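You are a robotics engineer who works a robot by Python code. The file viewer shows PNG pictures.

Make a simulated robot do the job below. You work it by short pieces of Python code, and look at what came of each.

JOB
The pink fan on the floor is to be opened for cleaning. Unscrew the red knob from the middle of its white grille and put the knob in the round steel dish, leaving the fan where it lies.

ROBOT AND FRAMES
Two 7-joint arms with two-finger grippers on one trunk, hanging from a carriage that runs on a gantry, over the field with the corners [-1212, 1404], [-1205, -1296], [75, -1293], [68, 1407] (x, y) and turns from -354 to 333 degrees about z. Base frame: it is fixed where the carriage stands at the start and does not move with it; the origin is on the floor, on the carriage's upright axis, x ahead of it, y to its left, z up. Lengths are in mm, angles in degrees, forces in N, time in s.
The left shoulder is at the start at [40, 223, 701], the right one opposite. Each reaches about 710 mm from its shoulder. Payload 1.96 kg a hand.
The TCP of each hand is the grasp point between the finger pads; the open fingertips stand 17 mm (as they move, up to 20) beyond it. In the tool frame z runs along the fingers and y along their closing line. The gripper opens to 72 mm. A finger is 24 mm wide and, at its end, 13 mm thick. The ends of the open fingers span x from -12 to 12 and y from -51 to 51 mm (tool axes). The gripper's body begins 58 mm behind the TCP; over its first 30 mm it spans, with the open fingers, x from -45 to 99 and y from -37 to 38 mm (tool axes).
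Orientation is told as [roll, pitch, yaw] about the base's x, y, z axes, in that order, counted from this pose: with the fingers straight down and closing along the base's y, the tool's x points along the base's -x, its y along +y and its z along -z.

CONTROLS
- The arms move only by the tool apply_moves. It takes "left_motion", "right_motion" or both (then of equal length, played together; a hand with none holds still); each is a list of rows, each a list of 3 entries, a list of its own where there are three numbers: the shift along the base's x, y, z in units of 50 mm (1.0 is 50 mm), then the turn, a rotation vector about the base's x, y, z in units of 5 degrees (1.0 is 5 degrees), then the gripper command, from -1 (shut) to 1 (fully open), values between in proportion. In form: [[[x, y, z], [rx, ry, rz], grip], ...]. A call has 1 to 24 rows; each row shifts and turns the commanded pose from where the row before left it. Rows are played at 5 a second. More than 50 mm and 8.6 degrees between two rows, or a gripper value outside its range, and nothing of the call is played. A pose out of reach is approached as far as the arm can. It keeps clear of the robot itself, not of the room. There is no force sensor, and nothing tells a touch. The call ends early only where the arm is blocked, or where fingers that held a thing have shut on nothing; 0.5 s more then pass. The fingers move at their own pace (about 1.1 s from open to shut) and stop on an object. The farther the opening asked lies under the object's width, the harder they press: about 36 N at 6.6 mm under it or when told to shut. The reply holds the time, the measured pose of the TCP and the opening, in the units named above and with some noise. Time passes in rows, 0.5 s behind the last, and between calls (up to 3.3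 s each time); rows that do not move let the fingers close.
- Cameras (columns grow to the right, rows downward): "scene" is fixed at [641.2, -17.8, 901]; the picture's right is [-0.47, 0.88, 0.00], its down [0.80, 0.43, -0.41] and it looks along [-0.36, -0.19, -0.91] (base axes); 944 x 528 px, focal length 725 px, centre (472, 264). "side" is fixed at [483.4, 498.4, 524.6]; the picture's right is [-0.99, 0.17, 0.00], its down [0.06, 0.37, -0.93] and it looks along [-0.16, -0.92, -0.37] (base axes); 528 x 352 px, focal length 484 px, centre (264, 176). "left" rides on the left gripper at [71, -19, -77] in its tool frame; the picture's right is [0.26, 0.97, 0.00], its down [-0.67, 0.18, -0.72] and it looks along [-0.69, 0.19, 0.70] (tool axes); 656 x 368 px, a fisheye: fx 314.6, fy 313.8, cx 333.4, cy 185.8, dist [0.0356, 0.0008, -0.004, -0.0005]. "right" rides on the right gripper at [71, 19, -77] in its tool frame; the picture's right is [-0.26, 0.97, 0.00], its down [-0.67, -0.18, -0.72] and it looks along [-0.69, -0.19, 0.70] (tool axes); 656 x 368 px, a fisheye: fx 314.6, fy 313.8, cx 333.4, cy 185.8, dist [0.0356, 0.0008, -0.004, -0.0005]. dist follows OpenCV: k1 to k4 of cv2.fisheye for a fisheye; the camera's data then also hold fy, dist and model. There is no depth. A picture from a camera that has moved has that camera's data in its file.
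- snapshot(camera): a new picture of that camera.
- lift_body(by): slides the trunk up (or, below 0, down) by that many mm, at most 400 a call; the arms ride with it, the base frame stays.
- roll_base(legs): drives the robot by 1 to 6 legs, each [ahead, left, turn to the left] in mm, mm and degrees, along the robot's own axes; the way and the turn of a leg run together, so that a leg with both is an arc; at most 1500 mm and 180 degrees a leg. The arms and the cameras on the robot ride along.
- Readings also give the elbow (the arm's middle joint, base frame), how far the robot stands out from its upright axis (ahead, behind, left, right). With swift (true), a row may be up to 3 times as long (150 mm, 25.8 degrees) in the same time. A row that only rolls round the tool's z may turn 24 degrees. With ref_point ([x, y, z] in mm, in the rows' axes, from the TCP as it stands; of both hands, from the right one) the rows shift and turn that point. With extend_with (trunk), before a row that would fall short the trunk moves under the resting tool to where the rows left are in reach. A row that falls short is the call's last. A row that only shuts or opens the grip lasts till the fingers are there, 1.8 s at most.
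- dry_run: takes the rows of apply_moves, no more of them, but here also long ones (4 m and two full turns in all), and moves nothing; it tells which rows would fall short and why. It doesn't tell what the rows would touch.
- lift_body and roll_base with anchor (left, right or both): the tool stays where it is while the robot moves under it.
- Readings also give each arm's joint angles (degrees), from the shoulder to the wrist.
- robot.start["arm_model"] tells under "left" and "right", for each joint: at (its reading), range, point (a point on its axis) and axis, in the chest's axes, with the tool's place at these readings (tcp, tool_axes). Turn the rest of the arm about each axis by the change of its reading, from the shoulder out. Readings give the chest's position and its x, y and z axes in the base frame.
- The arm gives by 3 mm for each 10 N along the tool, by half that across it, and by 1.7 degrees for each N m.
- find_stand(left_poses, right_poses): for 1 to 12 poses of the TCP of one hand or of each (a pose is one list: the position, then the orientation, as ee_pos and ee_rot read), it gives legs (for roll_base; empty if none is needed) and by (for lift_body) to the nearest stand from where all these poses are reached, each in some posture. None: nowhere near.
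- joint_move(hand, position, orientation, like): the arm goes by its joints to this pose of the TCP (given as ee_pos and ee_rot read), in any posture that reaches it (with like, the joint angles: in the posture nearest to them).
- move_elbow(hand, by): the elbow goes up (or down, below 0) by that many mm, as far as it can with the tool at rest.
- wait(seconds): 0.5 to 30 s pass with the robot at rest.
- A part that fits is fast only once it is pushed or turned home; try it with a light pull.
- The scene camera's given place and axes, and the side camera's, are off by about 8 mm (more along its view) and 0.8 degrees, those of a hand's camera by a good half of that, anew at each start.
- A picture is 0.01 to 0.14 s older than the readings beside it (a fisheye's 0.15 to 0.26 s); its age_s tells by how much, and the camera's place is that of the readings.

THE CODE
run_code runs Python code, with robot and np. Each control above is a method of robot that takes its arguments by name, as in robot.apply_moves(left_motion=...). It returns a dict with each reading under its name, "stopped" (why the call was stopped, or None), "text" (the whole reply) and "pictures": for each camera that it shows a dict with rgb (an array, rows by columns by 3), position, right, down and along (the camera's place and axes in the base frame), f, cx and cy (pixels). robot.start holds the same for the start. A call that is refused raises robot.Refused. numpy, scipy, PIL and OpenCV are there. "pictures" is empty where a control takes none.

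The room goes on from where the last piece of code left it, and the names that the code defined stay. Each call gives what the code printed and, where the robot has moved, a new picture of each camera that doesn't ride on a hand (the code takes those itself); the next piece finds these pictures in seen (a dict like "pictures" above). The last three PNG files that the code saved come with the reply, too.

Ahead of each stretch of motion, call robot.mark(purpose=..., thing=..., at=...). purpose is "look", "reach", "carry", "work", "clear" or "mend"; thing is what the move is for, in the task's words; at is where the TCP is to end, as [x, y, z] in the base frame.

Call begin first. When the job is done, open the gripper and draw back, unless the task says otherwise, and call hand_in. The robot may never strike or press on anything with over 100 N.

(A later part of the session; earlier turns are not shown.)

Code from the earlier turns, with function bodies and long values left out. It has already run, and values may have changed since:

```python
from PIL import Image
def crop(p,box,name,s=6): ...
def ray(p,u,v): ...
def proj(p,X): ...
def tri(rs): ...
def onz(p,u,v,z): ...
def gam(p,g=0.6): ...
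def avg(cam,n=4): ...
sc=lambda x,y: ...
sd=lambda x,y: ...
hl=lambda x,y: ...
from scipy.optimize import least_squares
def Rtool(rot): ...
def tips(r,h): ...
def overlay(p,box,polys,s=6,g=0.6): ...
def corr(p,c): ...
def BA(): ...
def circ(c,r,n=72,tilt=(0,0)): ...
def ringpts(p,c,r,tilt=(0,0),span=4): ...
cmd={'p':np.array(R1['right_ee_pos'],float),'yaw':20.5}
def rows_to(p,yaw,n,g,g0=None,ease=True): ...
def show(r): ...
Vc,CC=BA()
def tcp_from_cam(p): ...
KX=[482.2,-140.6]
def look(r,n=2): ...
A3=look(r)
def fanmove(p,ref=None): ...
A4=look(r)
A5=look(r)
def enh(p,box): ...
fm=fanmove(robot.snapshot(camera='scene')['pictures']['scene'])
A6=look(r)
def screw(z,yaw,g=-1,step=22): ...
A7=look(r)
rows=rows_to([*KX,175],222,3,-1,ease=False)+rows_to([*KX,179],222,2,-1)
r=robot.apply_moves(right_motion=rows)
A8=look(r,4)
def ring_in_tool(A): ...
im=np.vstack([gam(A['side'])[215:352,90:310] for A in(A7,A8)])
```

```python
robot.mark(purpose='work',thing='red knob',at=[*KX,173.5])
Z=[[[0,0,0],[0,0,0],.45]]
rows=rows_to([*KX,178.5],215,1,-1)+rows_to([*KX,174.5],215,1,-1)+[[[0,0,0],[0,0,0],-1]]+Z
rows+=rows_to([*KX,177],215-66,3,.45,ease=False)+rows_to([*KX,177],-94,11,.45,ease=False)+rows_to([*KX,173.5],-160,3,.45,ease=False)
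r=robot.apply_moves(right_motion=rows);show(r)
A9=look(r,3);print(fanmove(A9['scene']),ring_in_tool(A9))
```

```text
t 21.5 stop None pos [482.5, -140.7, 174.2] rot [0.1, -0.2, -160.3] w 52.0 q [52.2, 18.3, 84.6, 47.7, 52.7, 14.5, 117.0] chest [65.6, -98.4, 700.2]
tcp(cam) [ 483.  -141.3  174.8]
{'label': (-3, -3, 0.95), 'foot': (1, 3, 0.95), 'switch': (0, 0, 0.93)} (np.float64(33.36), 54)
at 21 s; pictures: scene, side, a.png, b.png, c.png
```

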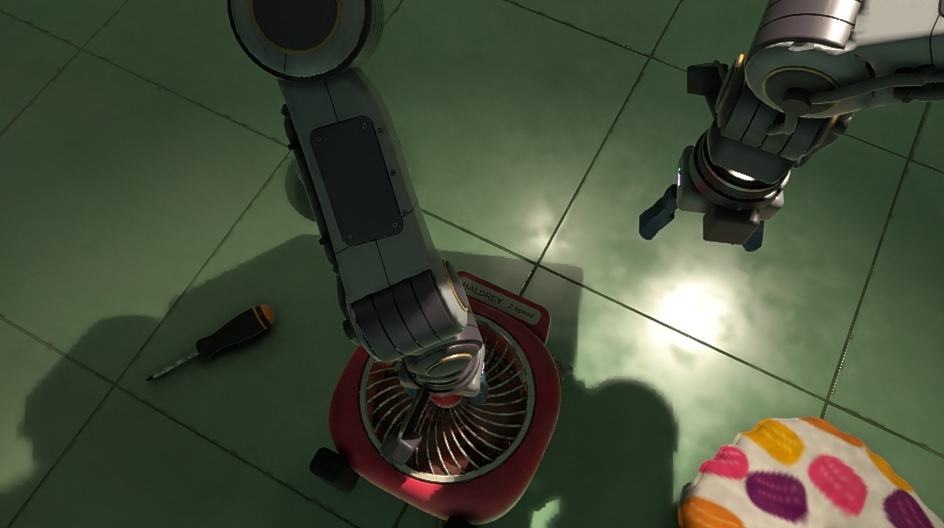

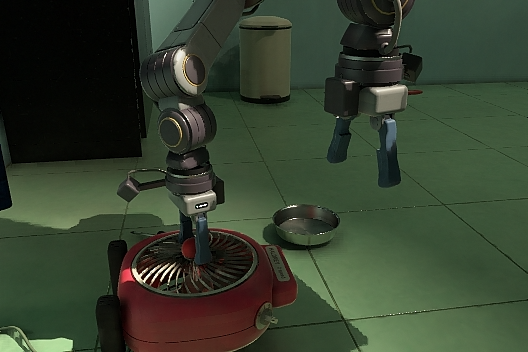

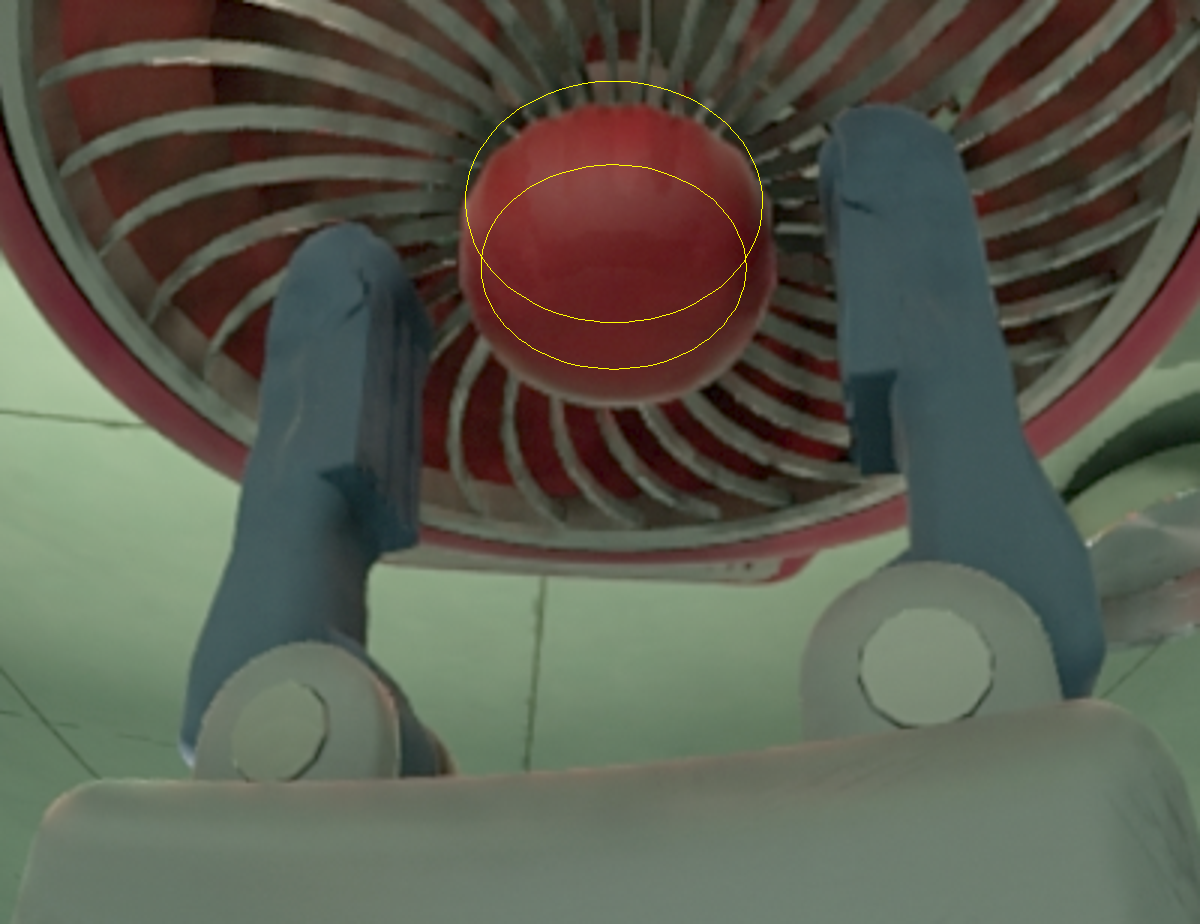

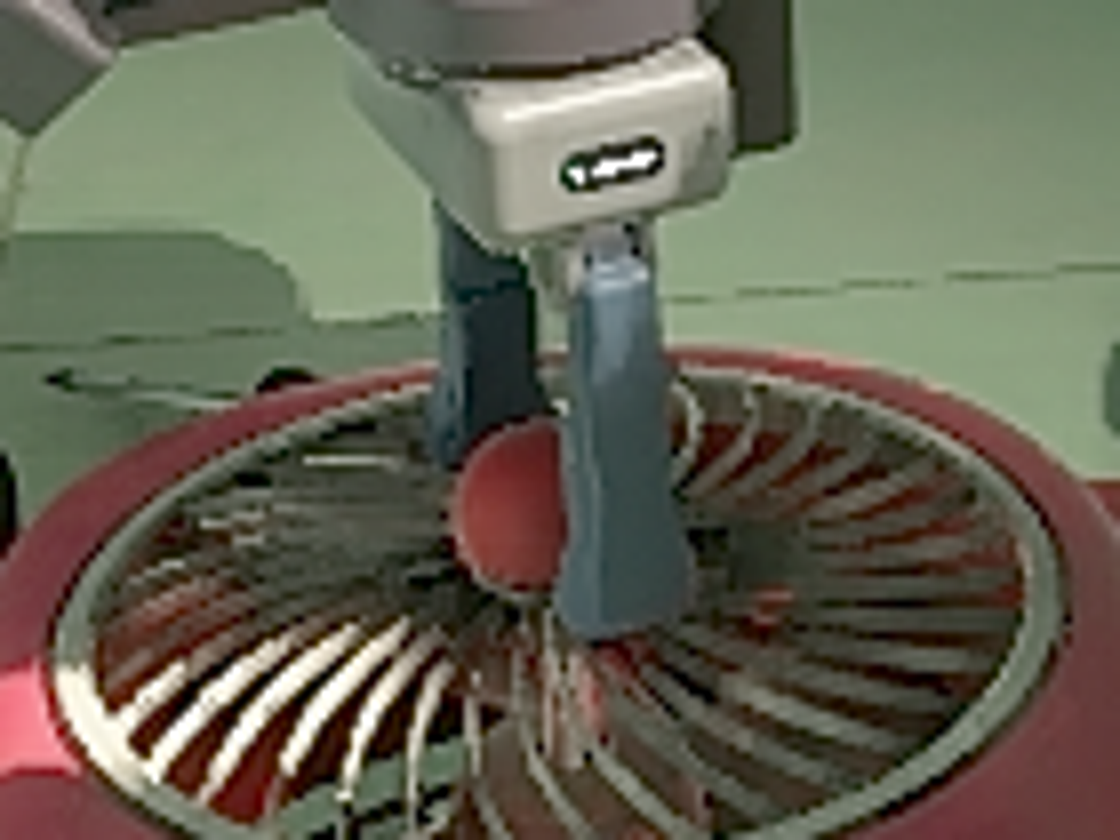

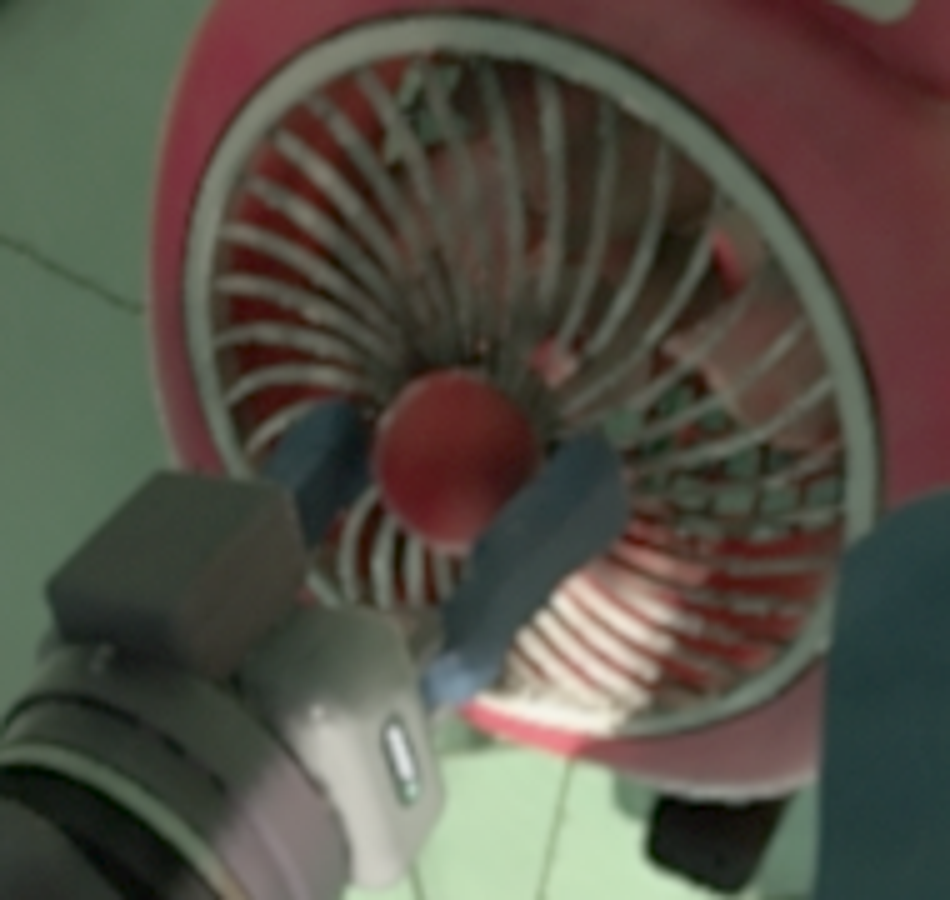

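```python
robot.mark(purpose='work',thing='red knob',at=[*KX,179])
rows=[[[0,0,0],[0,0,0],-1]]*2+rows_to([*KX,172.3],-150,1,-1)+rows_to([*KX,173.6],30,9,-1,ease=False)
r=robot.apply_moves(right_motion=rows);show(r)
B={c:avg(c,2) for c in('scene','right')};fm=fanmove(B['scene']);print(fm,ring_in_tool(B))
if abs(fm['foot'][1])<=14 and fm['foot'][2]>.85:
    r=robot.apply_moves(right_motion=rows_to([*KX,175],215,9,-1,ease=False));show(r)
    B={c:avg(c,2) for c in('scene','right')};fm=fanmove(B['scene']);print(fm,ring_in_tool(B))
    r=robot.apply_moves(right_motion=rows_to([*KX,179],215,2,-1));show(r)
A10=look(r,3);print(fanmove(A10['scene']),ring_in_tool(A10))
```

```text
t 25.0 stop None pos [482.6, -143.6, 175.6] rot [-0.1, 0.2, 30.0] w 39.2 q [73.2, 4.1, 20.3, 60.2, 18.7, -11.6, -23.3] chest [65.1, -98.4, 699.2]
{'label': (-4, -4, 0.96), 'foot': (2, 5, 0.97), 'switch': (-1, -2, 0.92)} (np.float64(34.29), 50)
t 27.5 stop None pos [482.1, -140.3, 174.7] rot [0.2, 0.1, -145.0] w 39.2 q [69.8, -19.9, -35.2, 58.8, -26.6, -8.9, -159.3] chest [65.2, -98.5, 699.6]
{'label': (-4, -4, 0.95), 'foot': (2, 5, 0.96), 'switch': (-1, -3, 0.93)} (np.float64(34.72), 53)
t 28.3 stop None pos [482.4, -141.0, 179.3] rot [0.1, 0.1, -145.1] w 39.2 q [70.6, -20.2, -35.2, 59.9, -26.9, -8.5, -159.3] chest [65.0, -98.2, 699.6]
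tcp(cam) [ 482.9 -141.8  178.3]
{'label': (-4, -4, 0.95), 'foot': (2, 5, 0.96), 'switch': (-1, -3, 0.93)} (np.float64(36.65), 53)
at 28 s; pictures: scene, side, a.png, b.png, c.png
```

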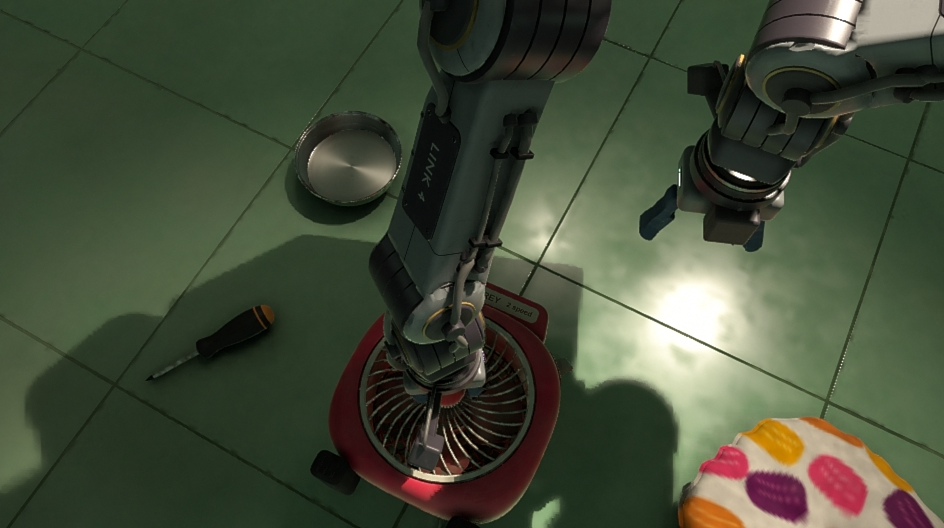

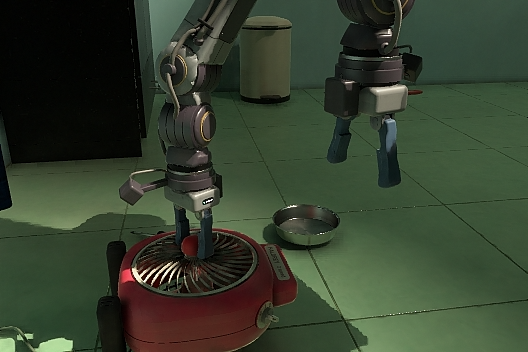

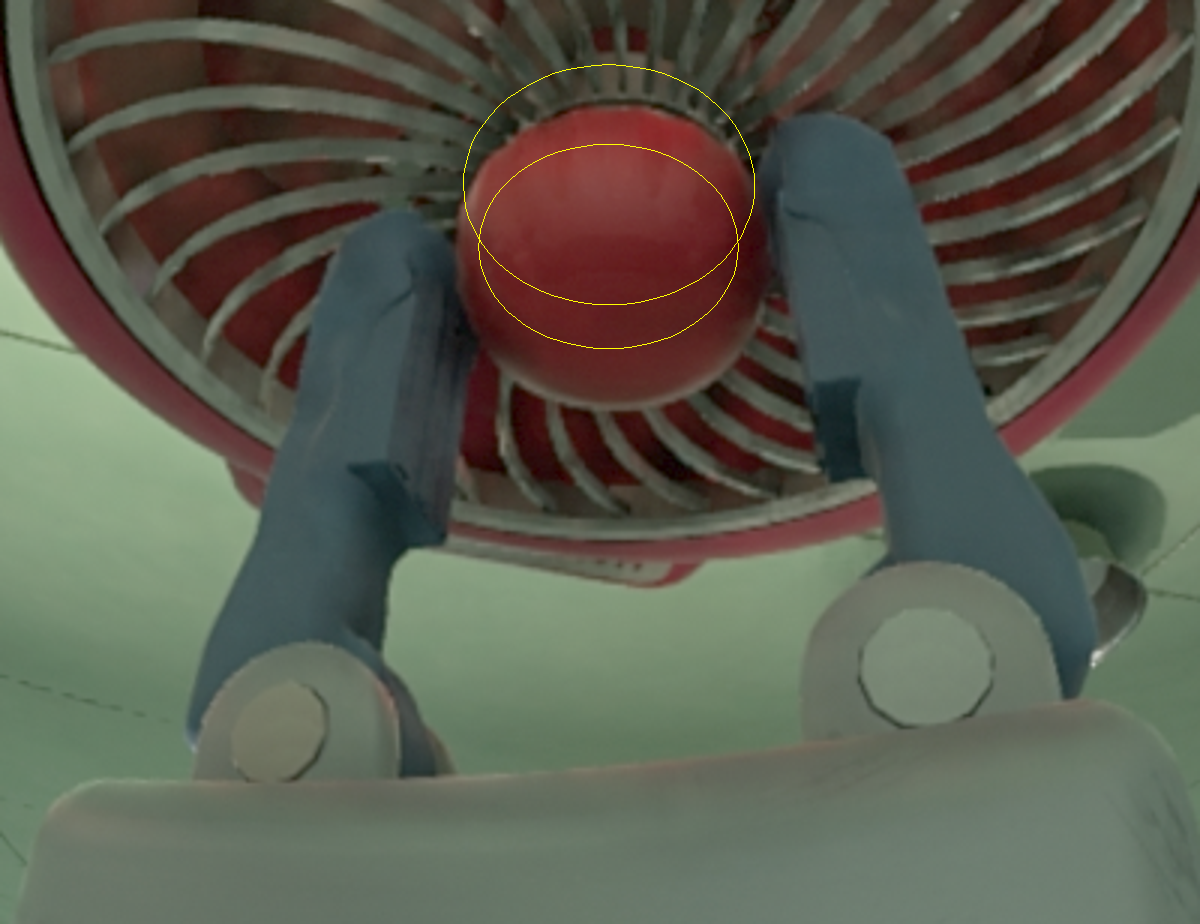

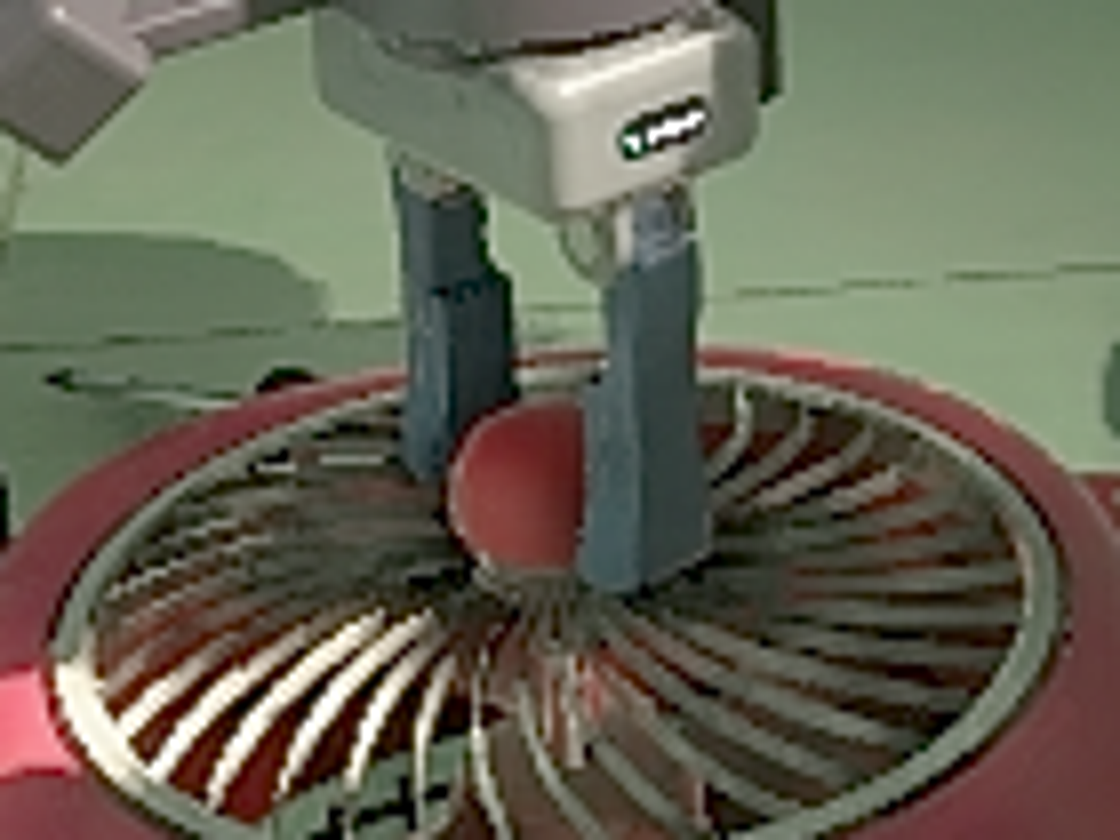

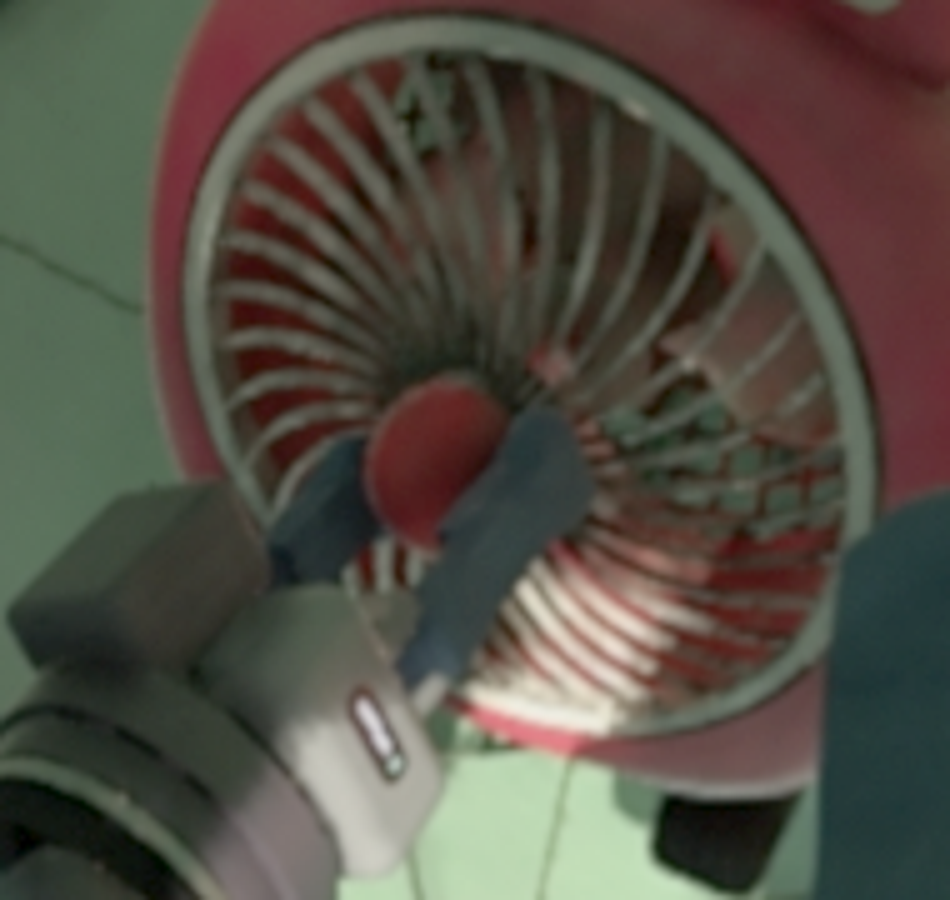

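```python
DX=[233,-439]
robot.mark(purpose='carry',thing='red knob',at=[*DX,26])
r=robot.apply_moves(right_motion=rows_to([*KX,215],215,4,-1));show(r)
A11=look(r,3);print(fanmove(A11['scene']))
for yaw in(130,100,70,40):
    print(yaw,robot.dry_run(right_motion=[[list((np.array([*DX,80])-cmd['p'])/50),[0,0,(yaw-215)/5],-1],[[0,0,-58/50],[0,0,0],-1]])['text'])
```

```text
t 29.6 stop None pos [483.5, -141.3, 216.1] rot [0.2, 0.1, -145.1] w 39.2 q [79.3, -23.7, -33.6, 71.9, -28.8, -6.0, -161.6] chest [65.1, -98.4, 699.6]
tcp(cam) [ 483.8 -140.5  215.6]
{'label': (-4, -4, 0.95), 'foot': (2, 5, 0.96), 'switch': (-1, -3, 0.93)}
130 every row is in reach
100 every row is in reach
70 every row is in reach
40 every row is in reach
at 30 s; pictures: scene, side, a.png, b.png, c.png
```

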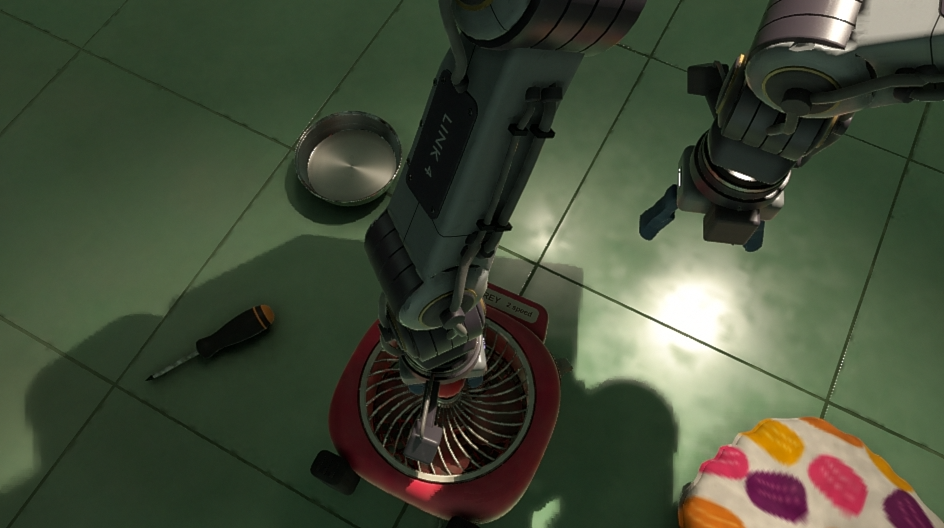

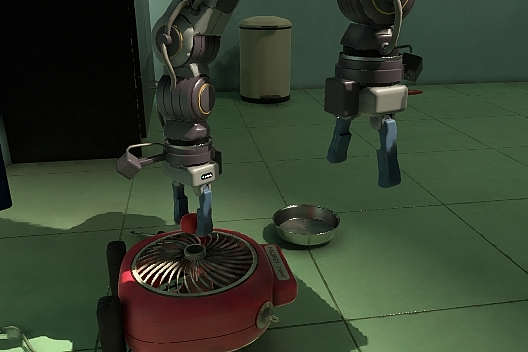

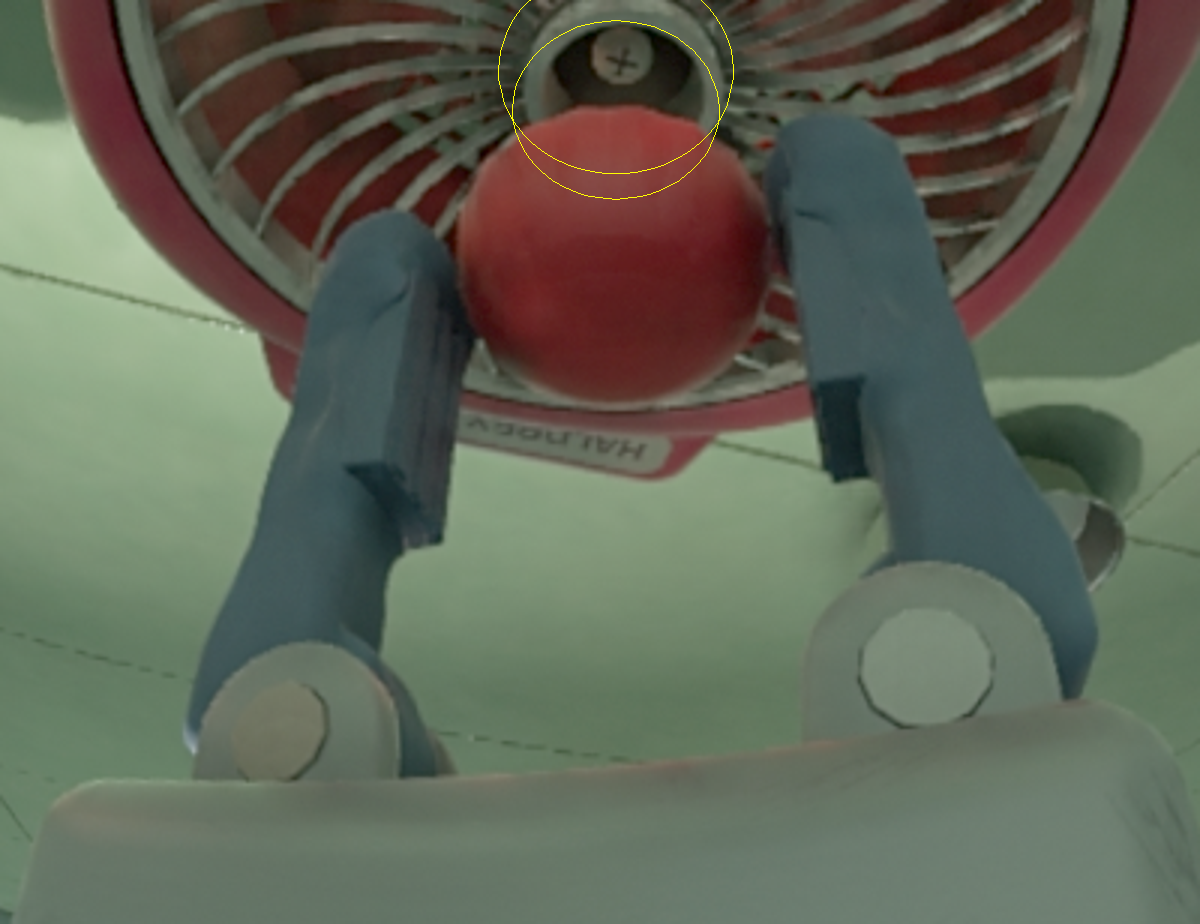

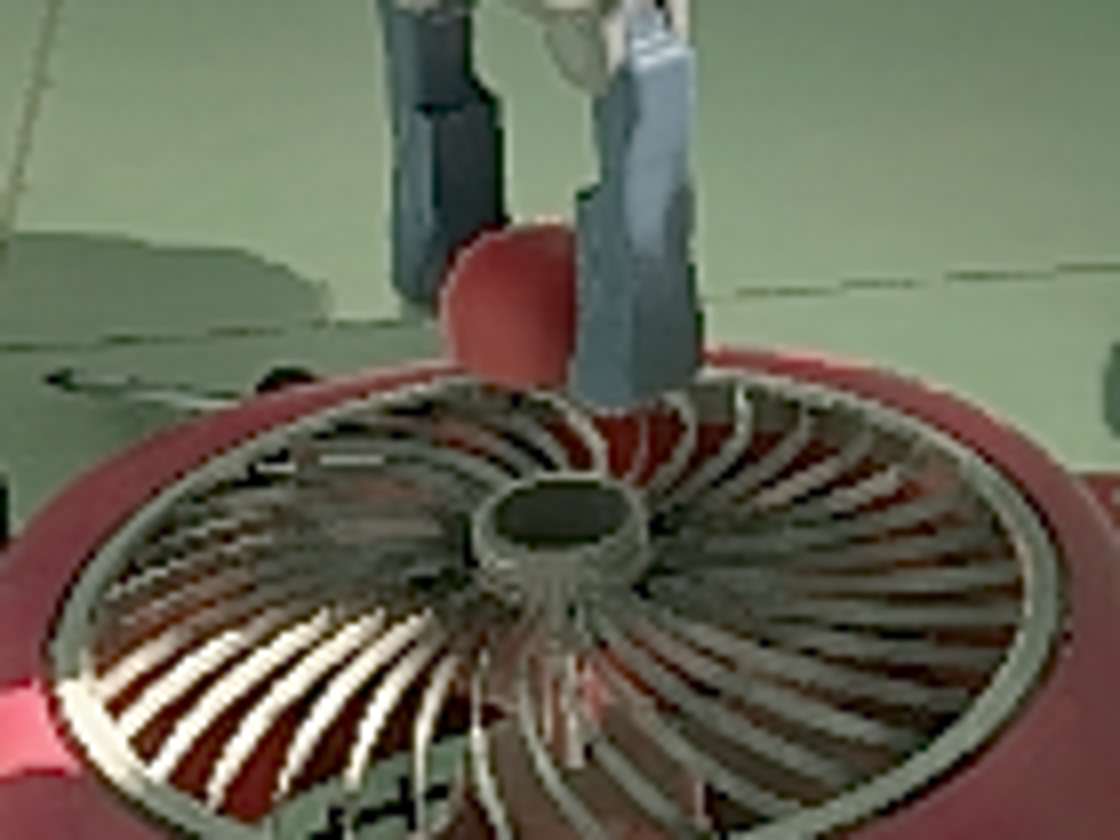

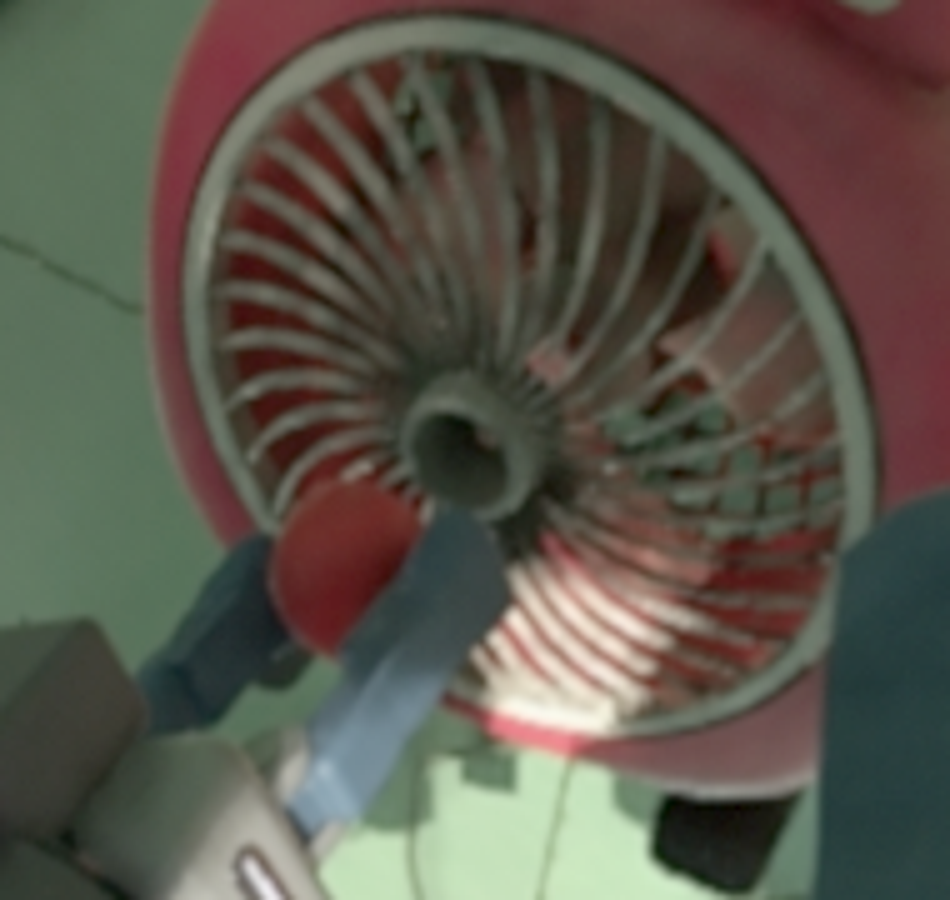

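```python
n=15;t=np.linspace(0,1,n+1);s=t*t*(3-2*t)*.8+.2*t
u=np.clip((t-.42)/.58,0,1);sz=u*u*(3-2*u)*.6+.4*u*u
p0=cmd['p'].copy();rows=[]
for i in range(1,n+1):
    xy=p0[:2]+(np.array(DX)-p0[:2])*s[i]
    rows+=rows_to([*xy,215+(70-215)*sz[i]],215+(90-215)*t[i],1,-1)
print(robot.dry_run(right_motion=rows)['text'])
r=robot.apply_moves(right_motion=rows);show(r);R12=r
A12={c:avg(c,3) for c in('scene','side','right')}
V={c:corr(A12[c],CC[c]) for c in A12}
print(tcp_from_cam(A12['right']))
Dd=[circ([*DX,36],76),circ([*DX,4],64),circ([*DX,4],2)]
overlay(V['right'],(0,0,656,368),Dd,2).save('a.png')
overlay(V['side'],(250,150,365,260),Dd,8).save('b.png')
overlay(Vc['scene'] if False else corr(A11['scene'],CC['scene']),(280,95,420,225),Dd,7).save('c.png')
```

```text
every row is in reach
t 33.1 stop None pos [232.6, -438.8, 70.4] rot [-0.1, 0.2, 90.1] w 39.2 q [33.0, 27.2, 2.1, 62.4, -23.3, 23.8, -96.9] chest [65.0, -98.1, 699.5]
[ 231.36095939 -438.91078286   71.28515975]
at 33 s; pictures: scene, side, a.png, b.png, c.png
```

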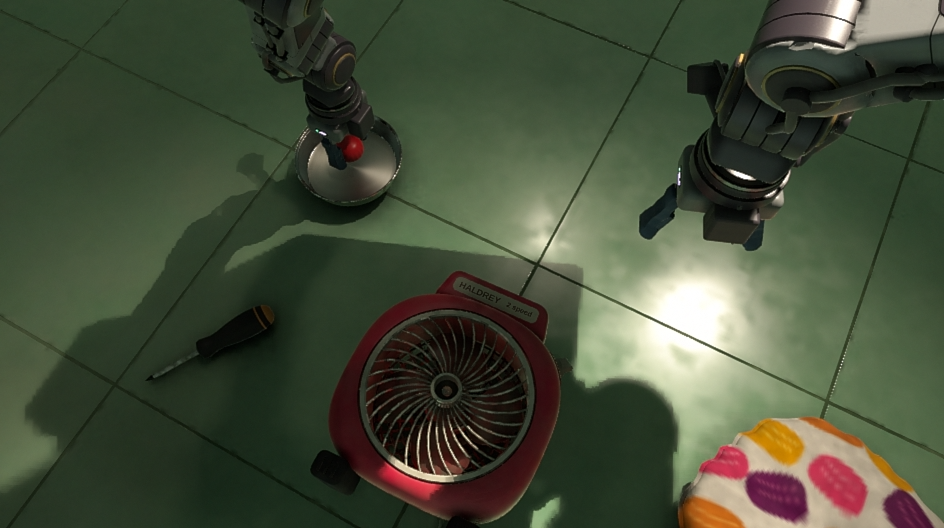

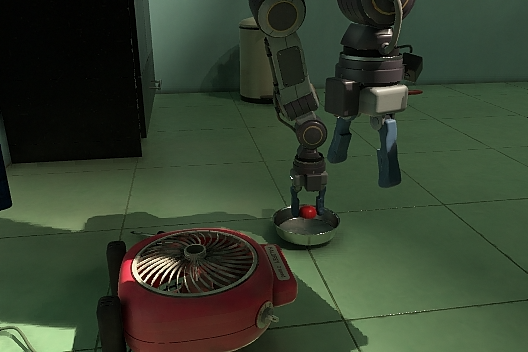

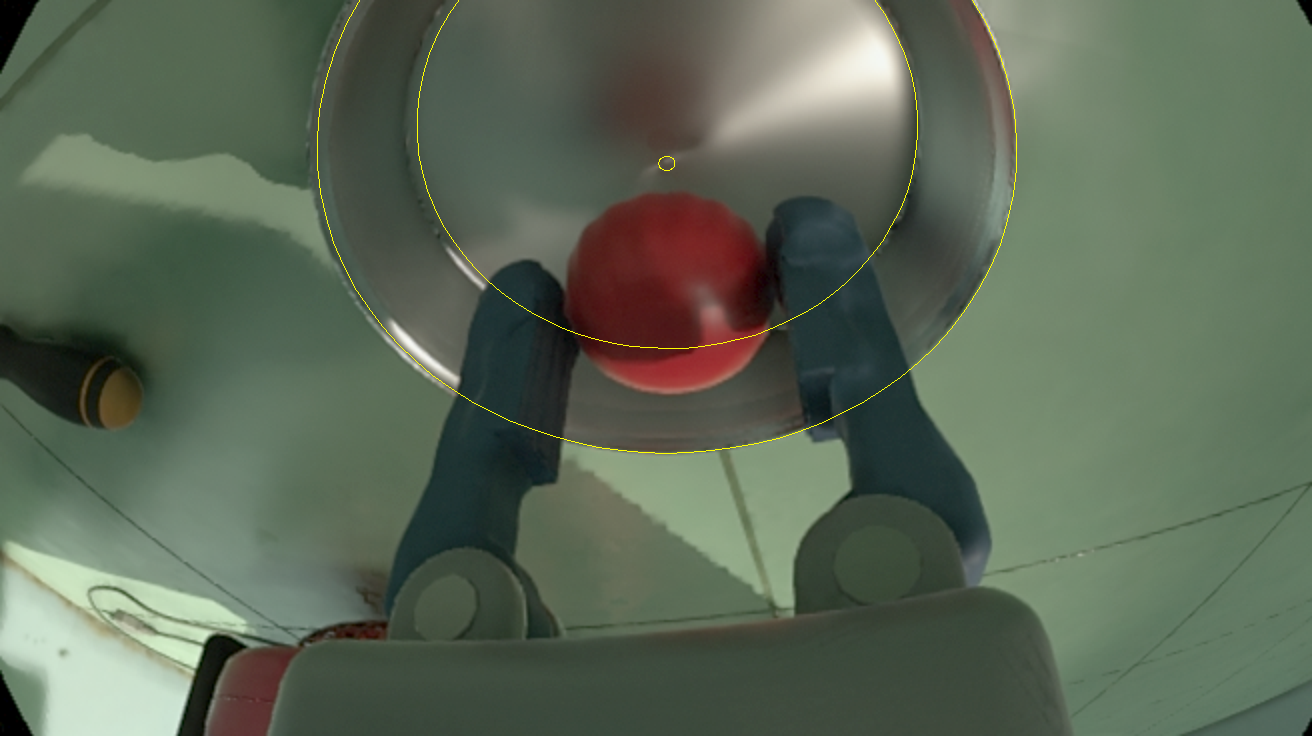

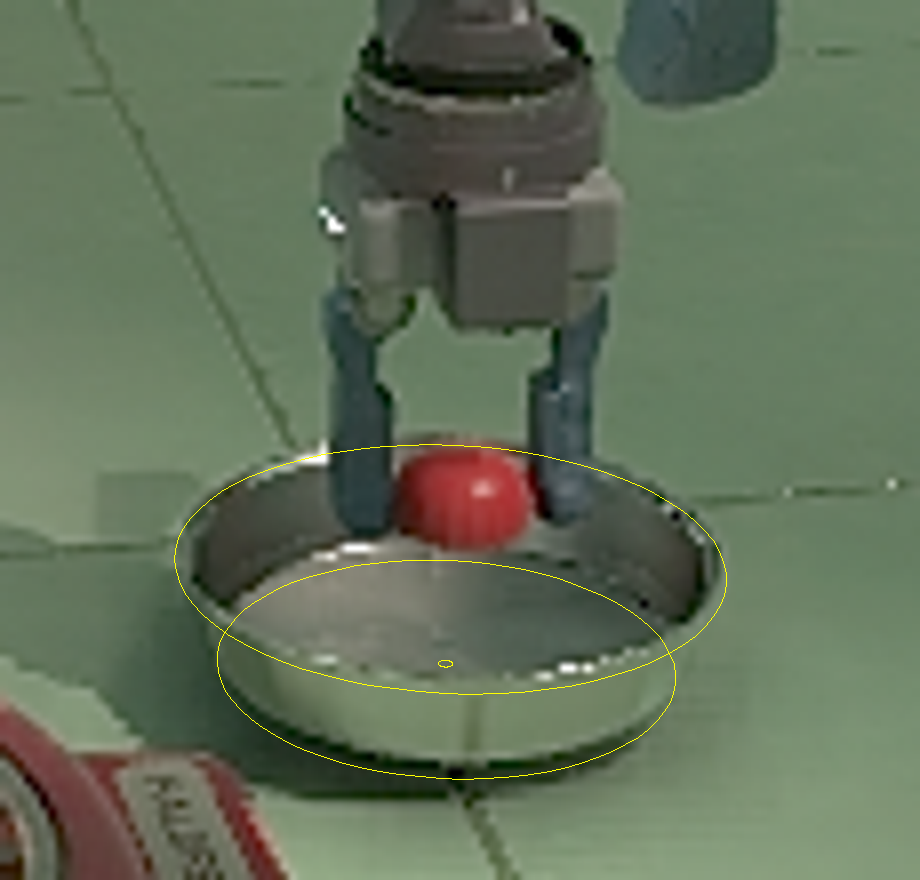

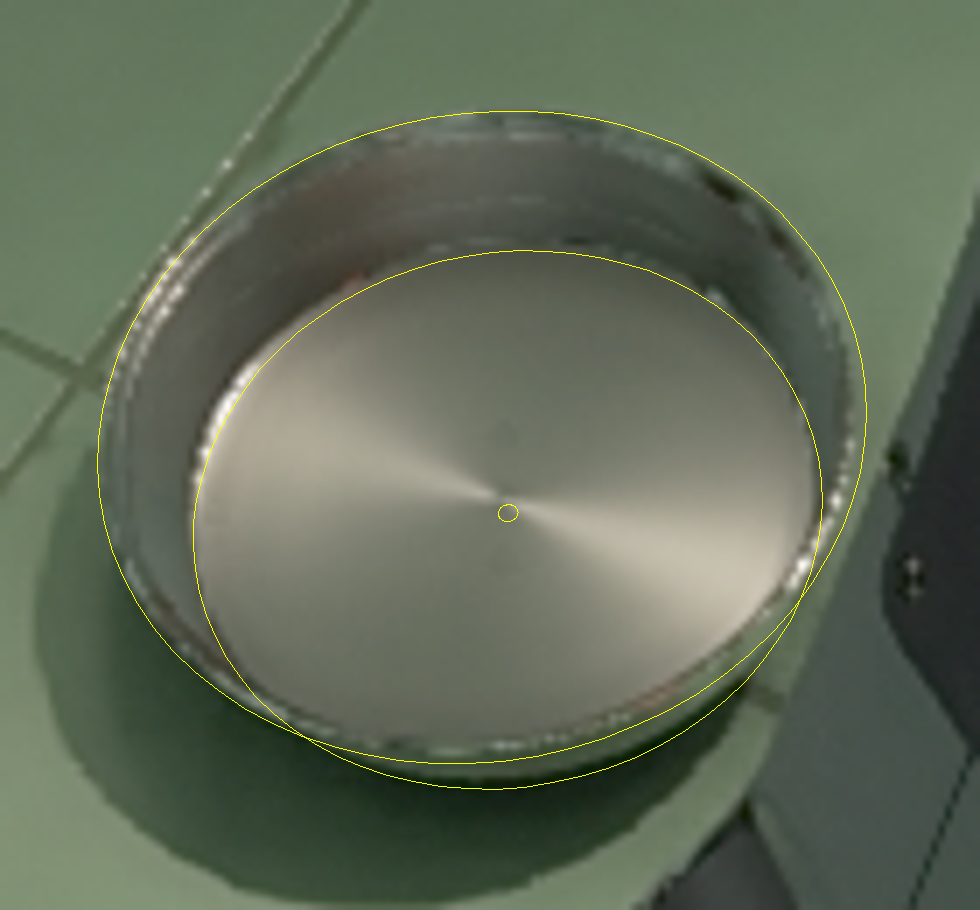

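```python
print(tri([ray(Vc['scene'],351.6,166),ray(V['right'],333.5,76.5)]))
r=robot.apply_moves(right_motion=rows_to([*DX,24.5],90,6,-1));show(r)
A13={c:avg(c,3) for c in('scene','side','right')}
V={c:corr(A13[c],CC[c]) for c in A13}
print(tcp_from_cam(A13['right']))
overlay(V['right'],(0,0,656,368),Dd[:2],2).save('a.png')
overlay(V['side'],(250,150,365,260),[],8).save('b.png')
overlay(V['scene'],(280,95,420,225),[],7).save('c.png')
```

```text
(array([ 231.53439199, -442.0334559 ,    5.17677138]), [np.float64(0.6157077535682202), np.float64(0.615707753568359)])
t 35.0 stop stopped in row 6 (right hand): the arm was blocked; the commanded pose is now the measured one pos [232.6, -440.4, 34.4] rot [0.0, -0.3, 90.1] w 39.2 q [20.3, 23.8, 5.7, 39.9, -21.0, 14.8, -89.7] chest [65.4, -98.2, 699.0]
[ 231.4150125  -439.44055821   34.12982048]
at 35 s; pictures: scene, side, a.png, b.png, c.png
```

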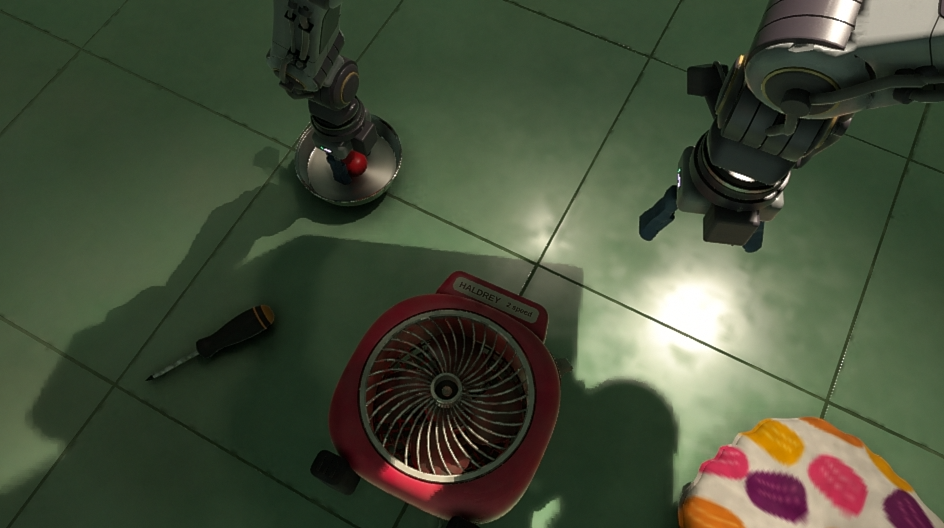

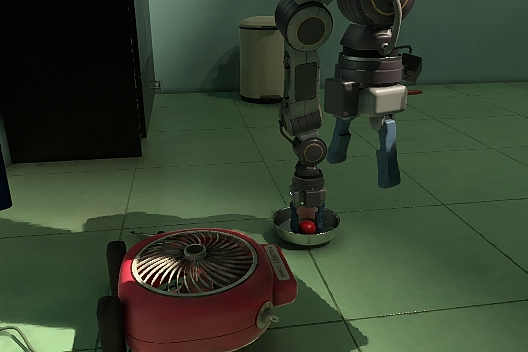

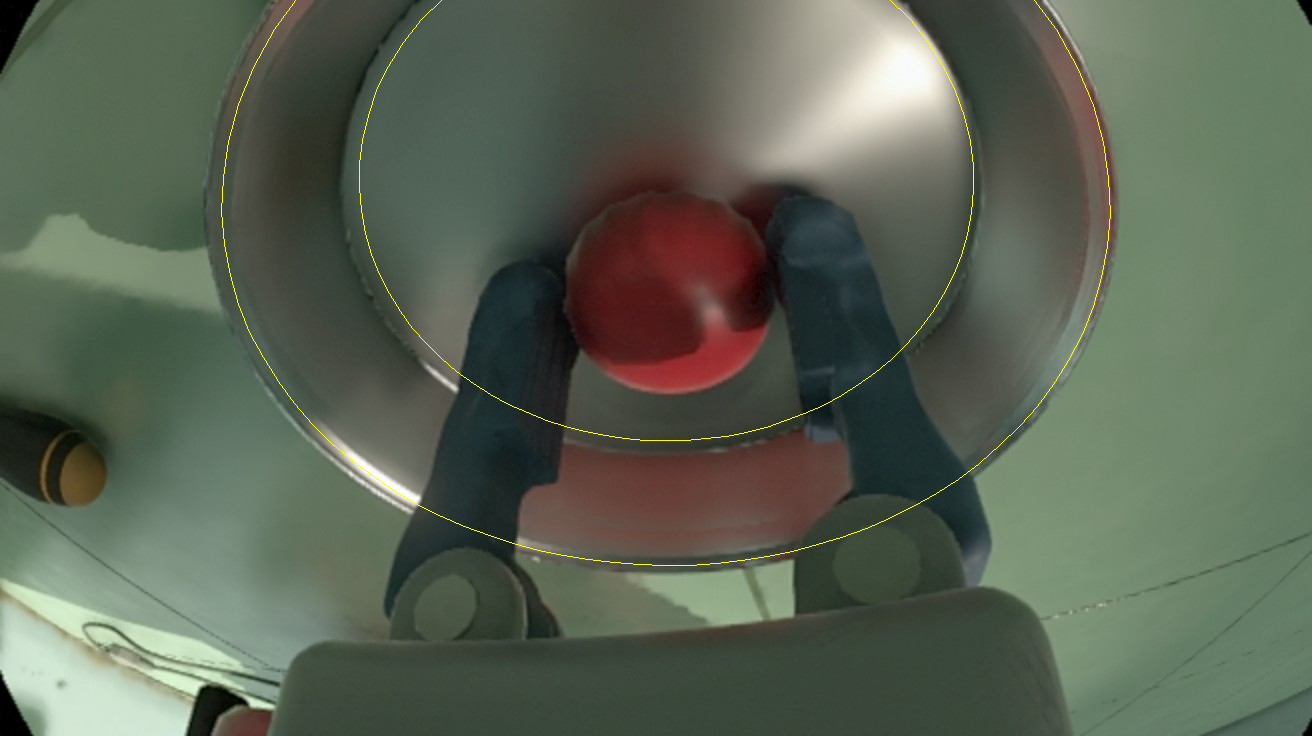

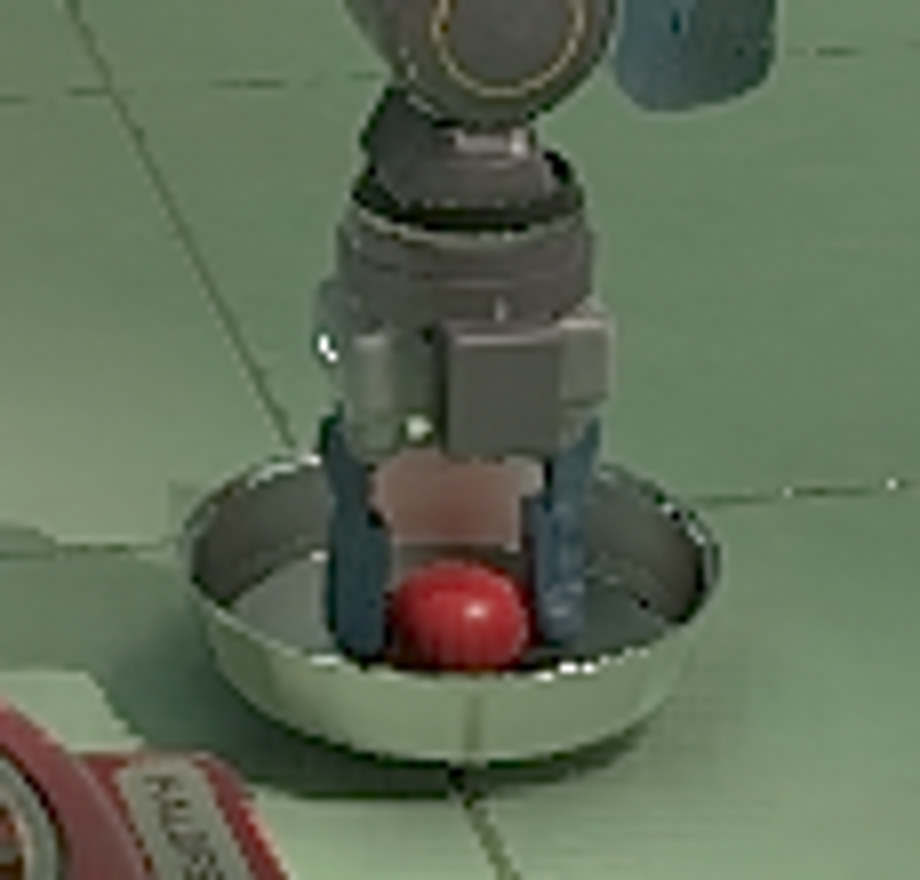

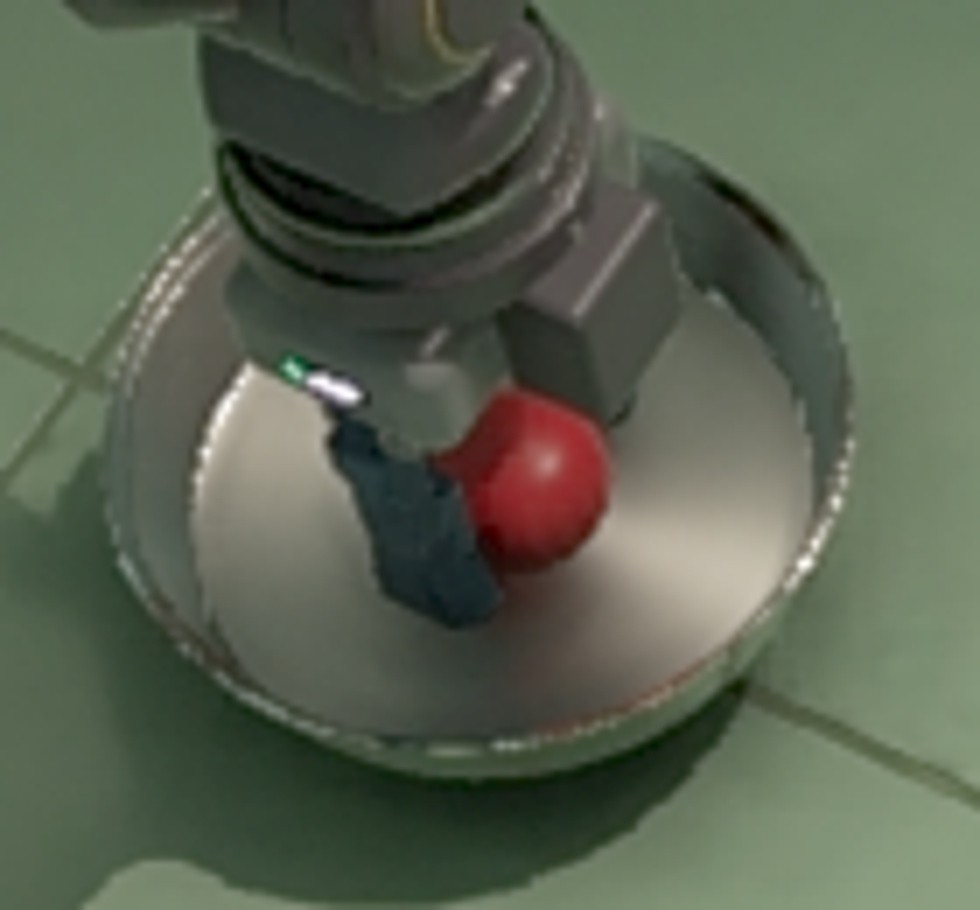

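```python
print(r['text'])
V12={c:corr(A12[c],CC[c]) for c in A12}
ob=[(V['right'],hl(*q)) for q in[(343,180),(362,72),(410,8),(352,260),(405,345),(590,447),(715,451),(930,340),(970,262),(983,180),(962,80),(915,15)]]
ob+=[(V12['right'],hl(*q)) for q in[(408,130),(436,15),(428,205),(470,272),(888,243),(917,150),(890,14)]]
ob+=[(Vc['scene'],(280+a/7,95+b/7)) for a,b in[(195,480),(240,378),(360,280),(500,241),(600,243),(715,298),(800,410),(813,480),(210,625)]]
ob+=[(Vc['side'],(250+a/8,150+b/8)) for a,b in[(255,585),(350,548),(430,545),(550,557),(640,600)]]
rays=[ray(p,*uv) for p,uv in ob];O=np.array([a for a,b in rays]);D=np.array([b for a,b in rays])
def f(x):
    tt=(x[2]-O[:,2])/D[:,2];return (np.linalg.norm((O+D*tt[:,None])[:,:2]-x[:2],axis=1)-x[3])/np.where(tt>500,3,1)
s_=least_squares(f,[233,-439,4,64]);print(s_.x,s_.fun.round(1))
crop(gam(A13['right']),(230,50,450,210),'a.png',6)
```

```text
time: 35.0
left_ee_pos: [296.3, 14.1, 344.5]
left_ee_rot: [0.1, 0.0, 20.6]
left_width: 72.1
left_joint angles: [92.1, -1.6, 58.1, 108.0, 58.8, 7.4, 17.0]
left_elbow: [280.6, 186.9, 695.6]
right_ee_pos: [232.6, -440.4, 34.4]
right_ee_rot: [0.0, -0.3, 90.1]
right_width: 39.2
right_joint angles: [20.3, 23.8, 5.7, 39.9, -21.0, 14.8, -89.7]
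right_elbow: [272.4, -368.9, 465.2]
right joints allow a turn about the tool's z of: [360.0, -260.0]
trunk travel left (down, up): [-25.0, 815.0]
robot x, y, heading: [65.8, -99.7, 20.7]
stands out: [359.0, 94.0, 284.0, 466.0]
chest position: [65.4, -98.2, 699.0]
chest axes: [[0.9365, 0.3506, 0.0002], [-0.3506, 0.9365, 0.0], [-0.0002, -0.0001, 1.0]]
stopped in row 6 (right hand): the arm was blocked; the commanded pose is now the measured one
[ 233.24949254 -440.69646886    9.44084827   63.93286824] [ 0.1  1.4  0.7  1.2  0.5  0.5  0.4  1.1  0.1  0.1  0.5 -0.  -0.5  0.3
 -1.7 -1.4 -0.3 -1.4 -0.1 -0.7 -0.7 -0.8 -0.6 -0.  -0.1  0.   0.1 -0.3
 -0.4 -0.1 -0.8  0.1  0. ]
at 35 s; pictures: a.png
```

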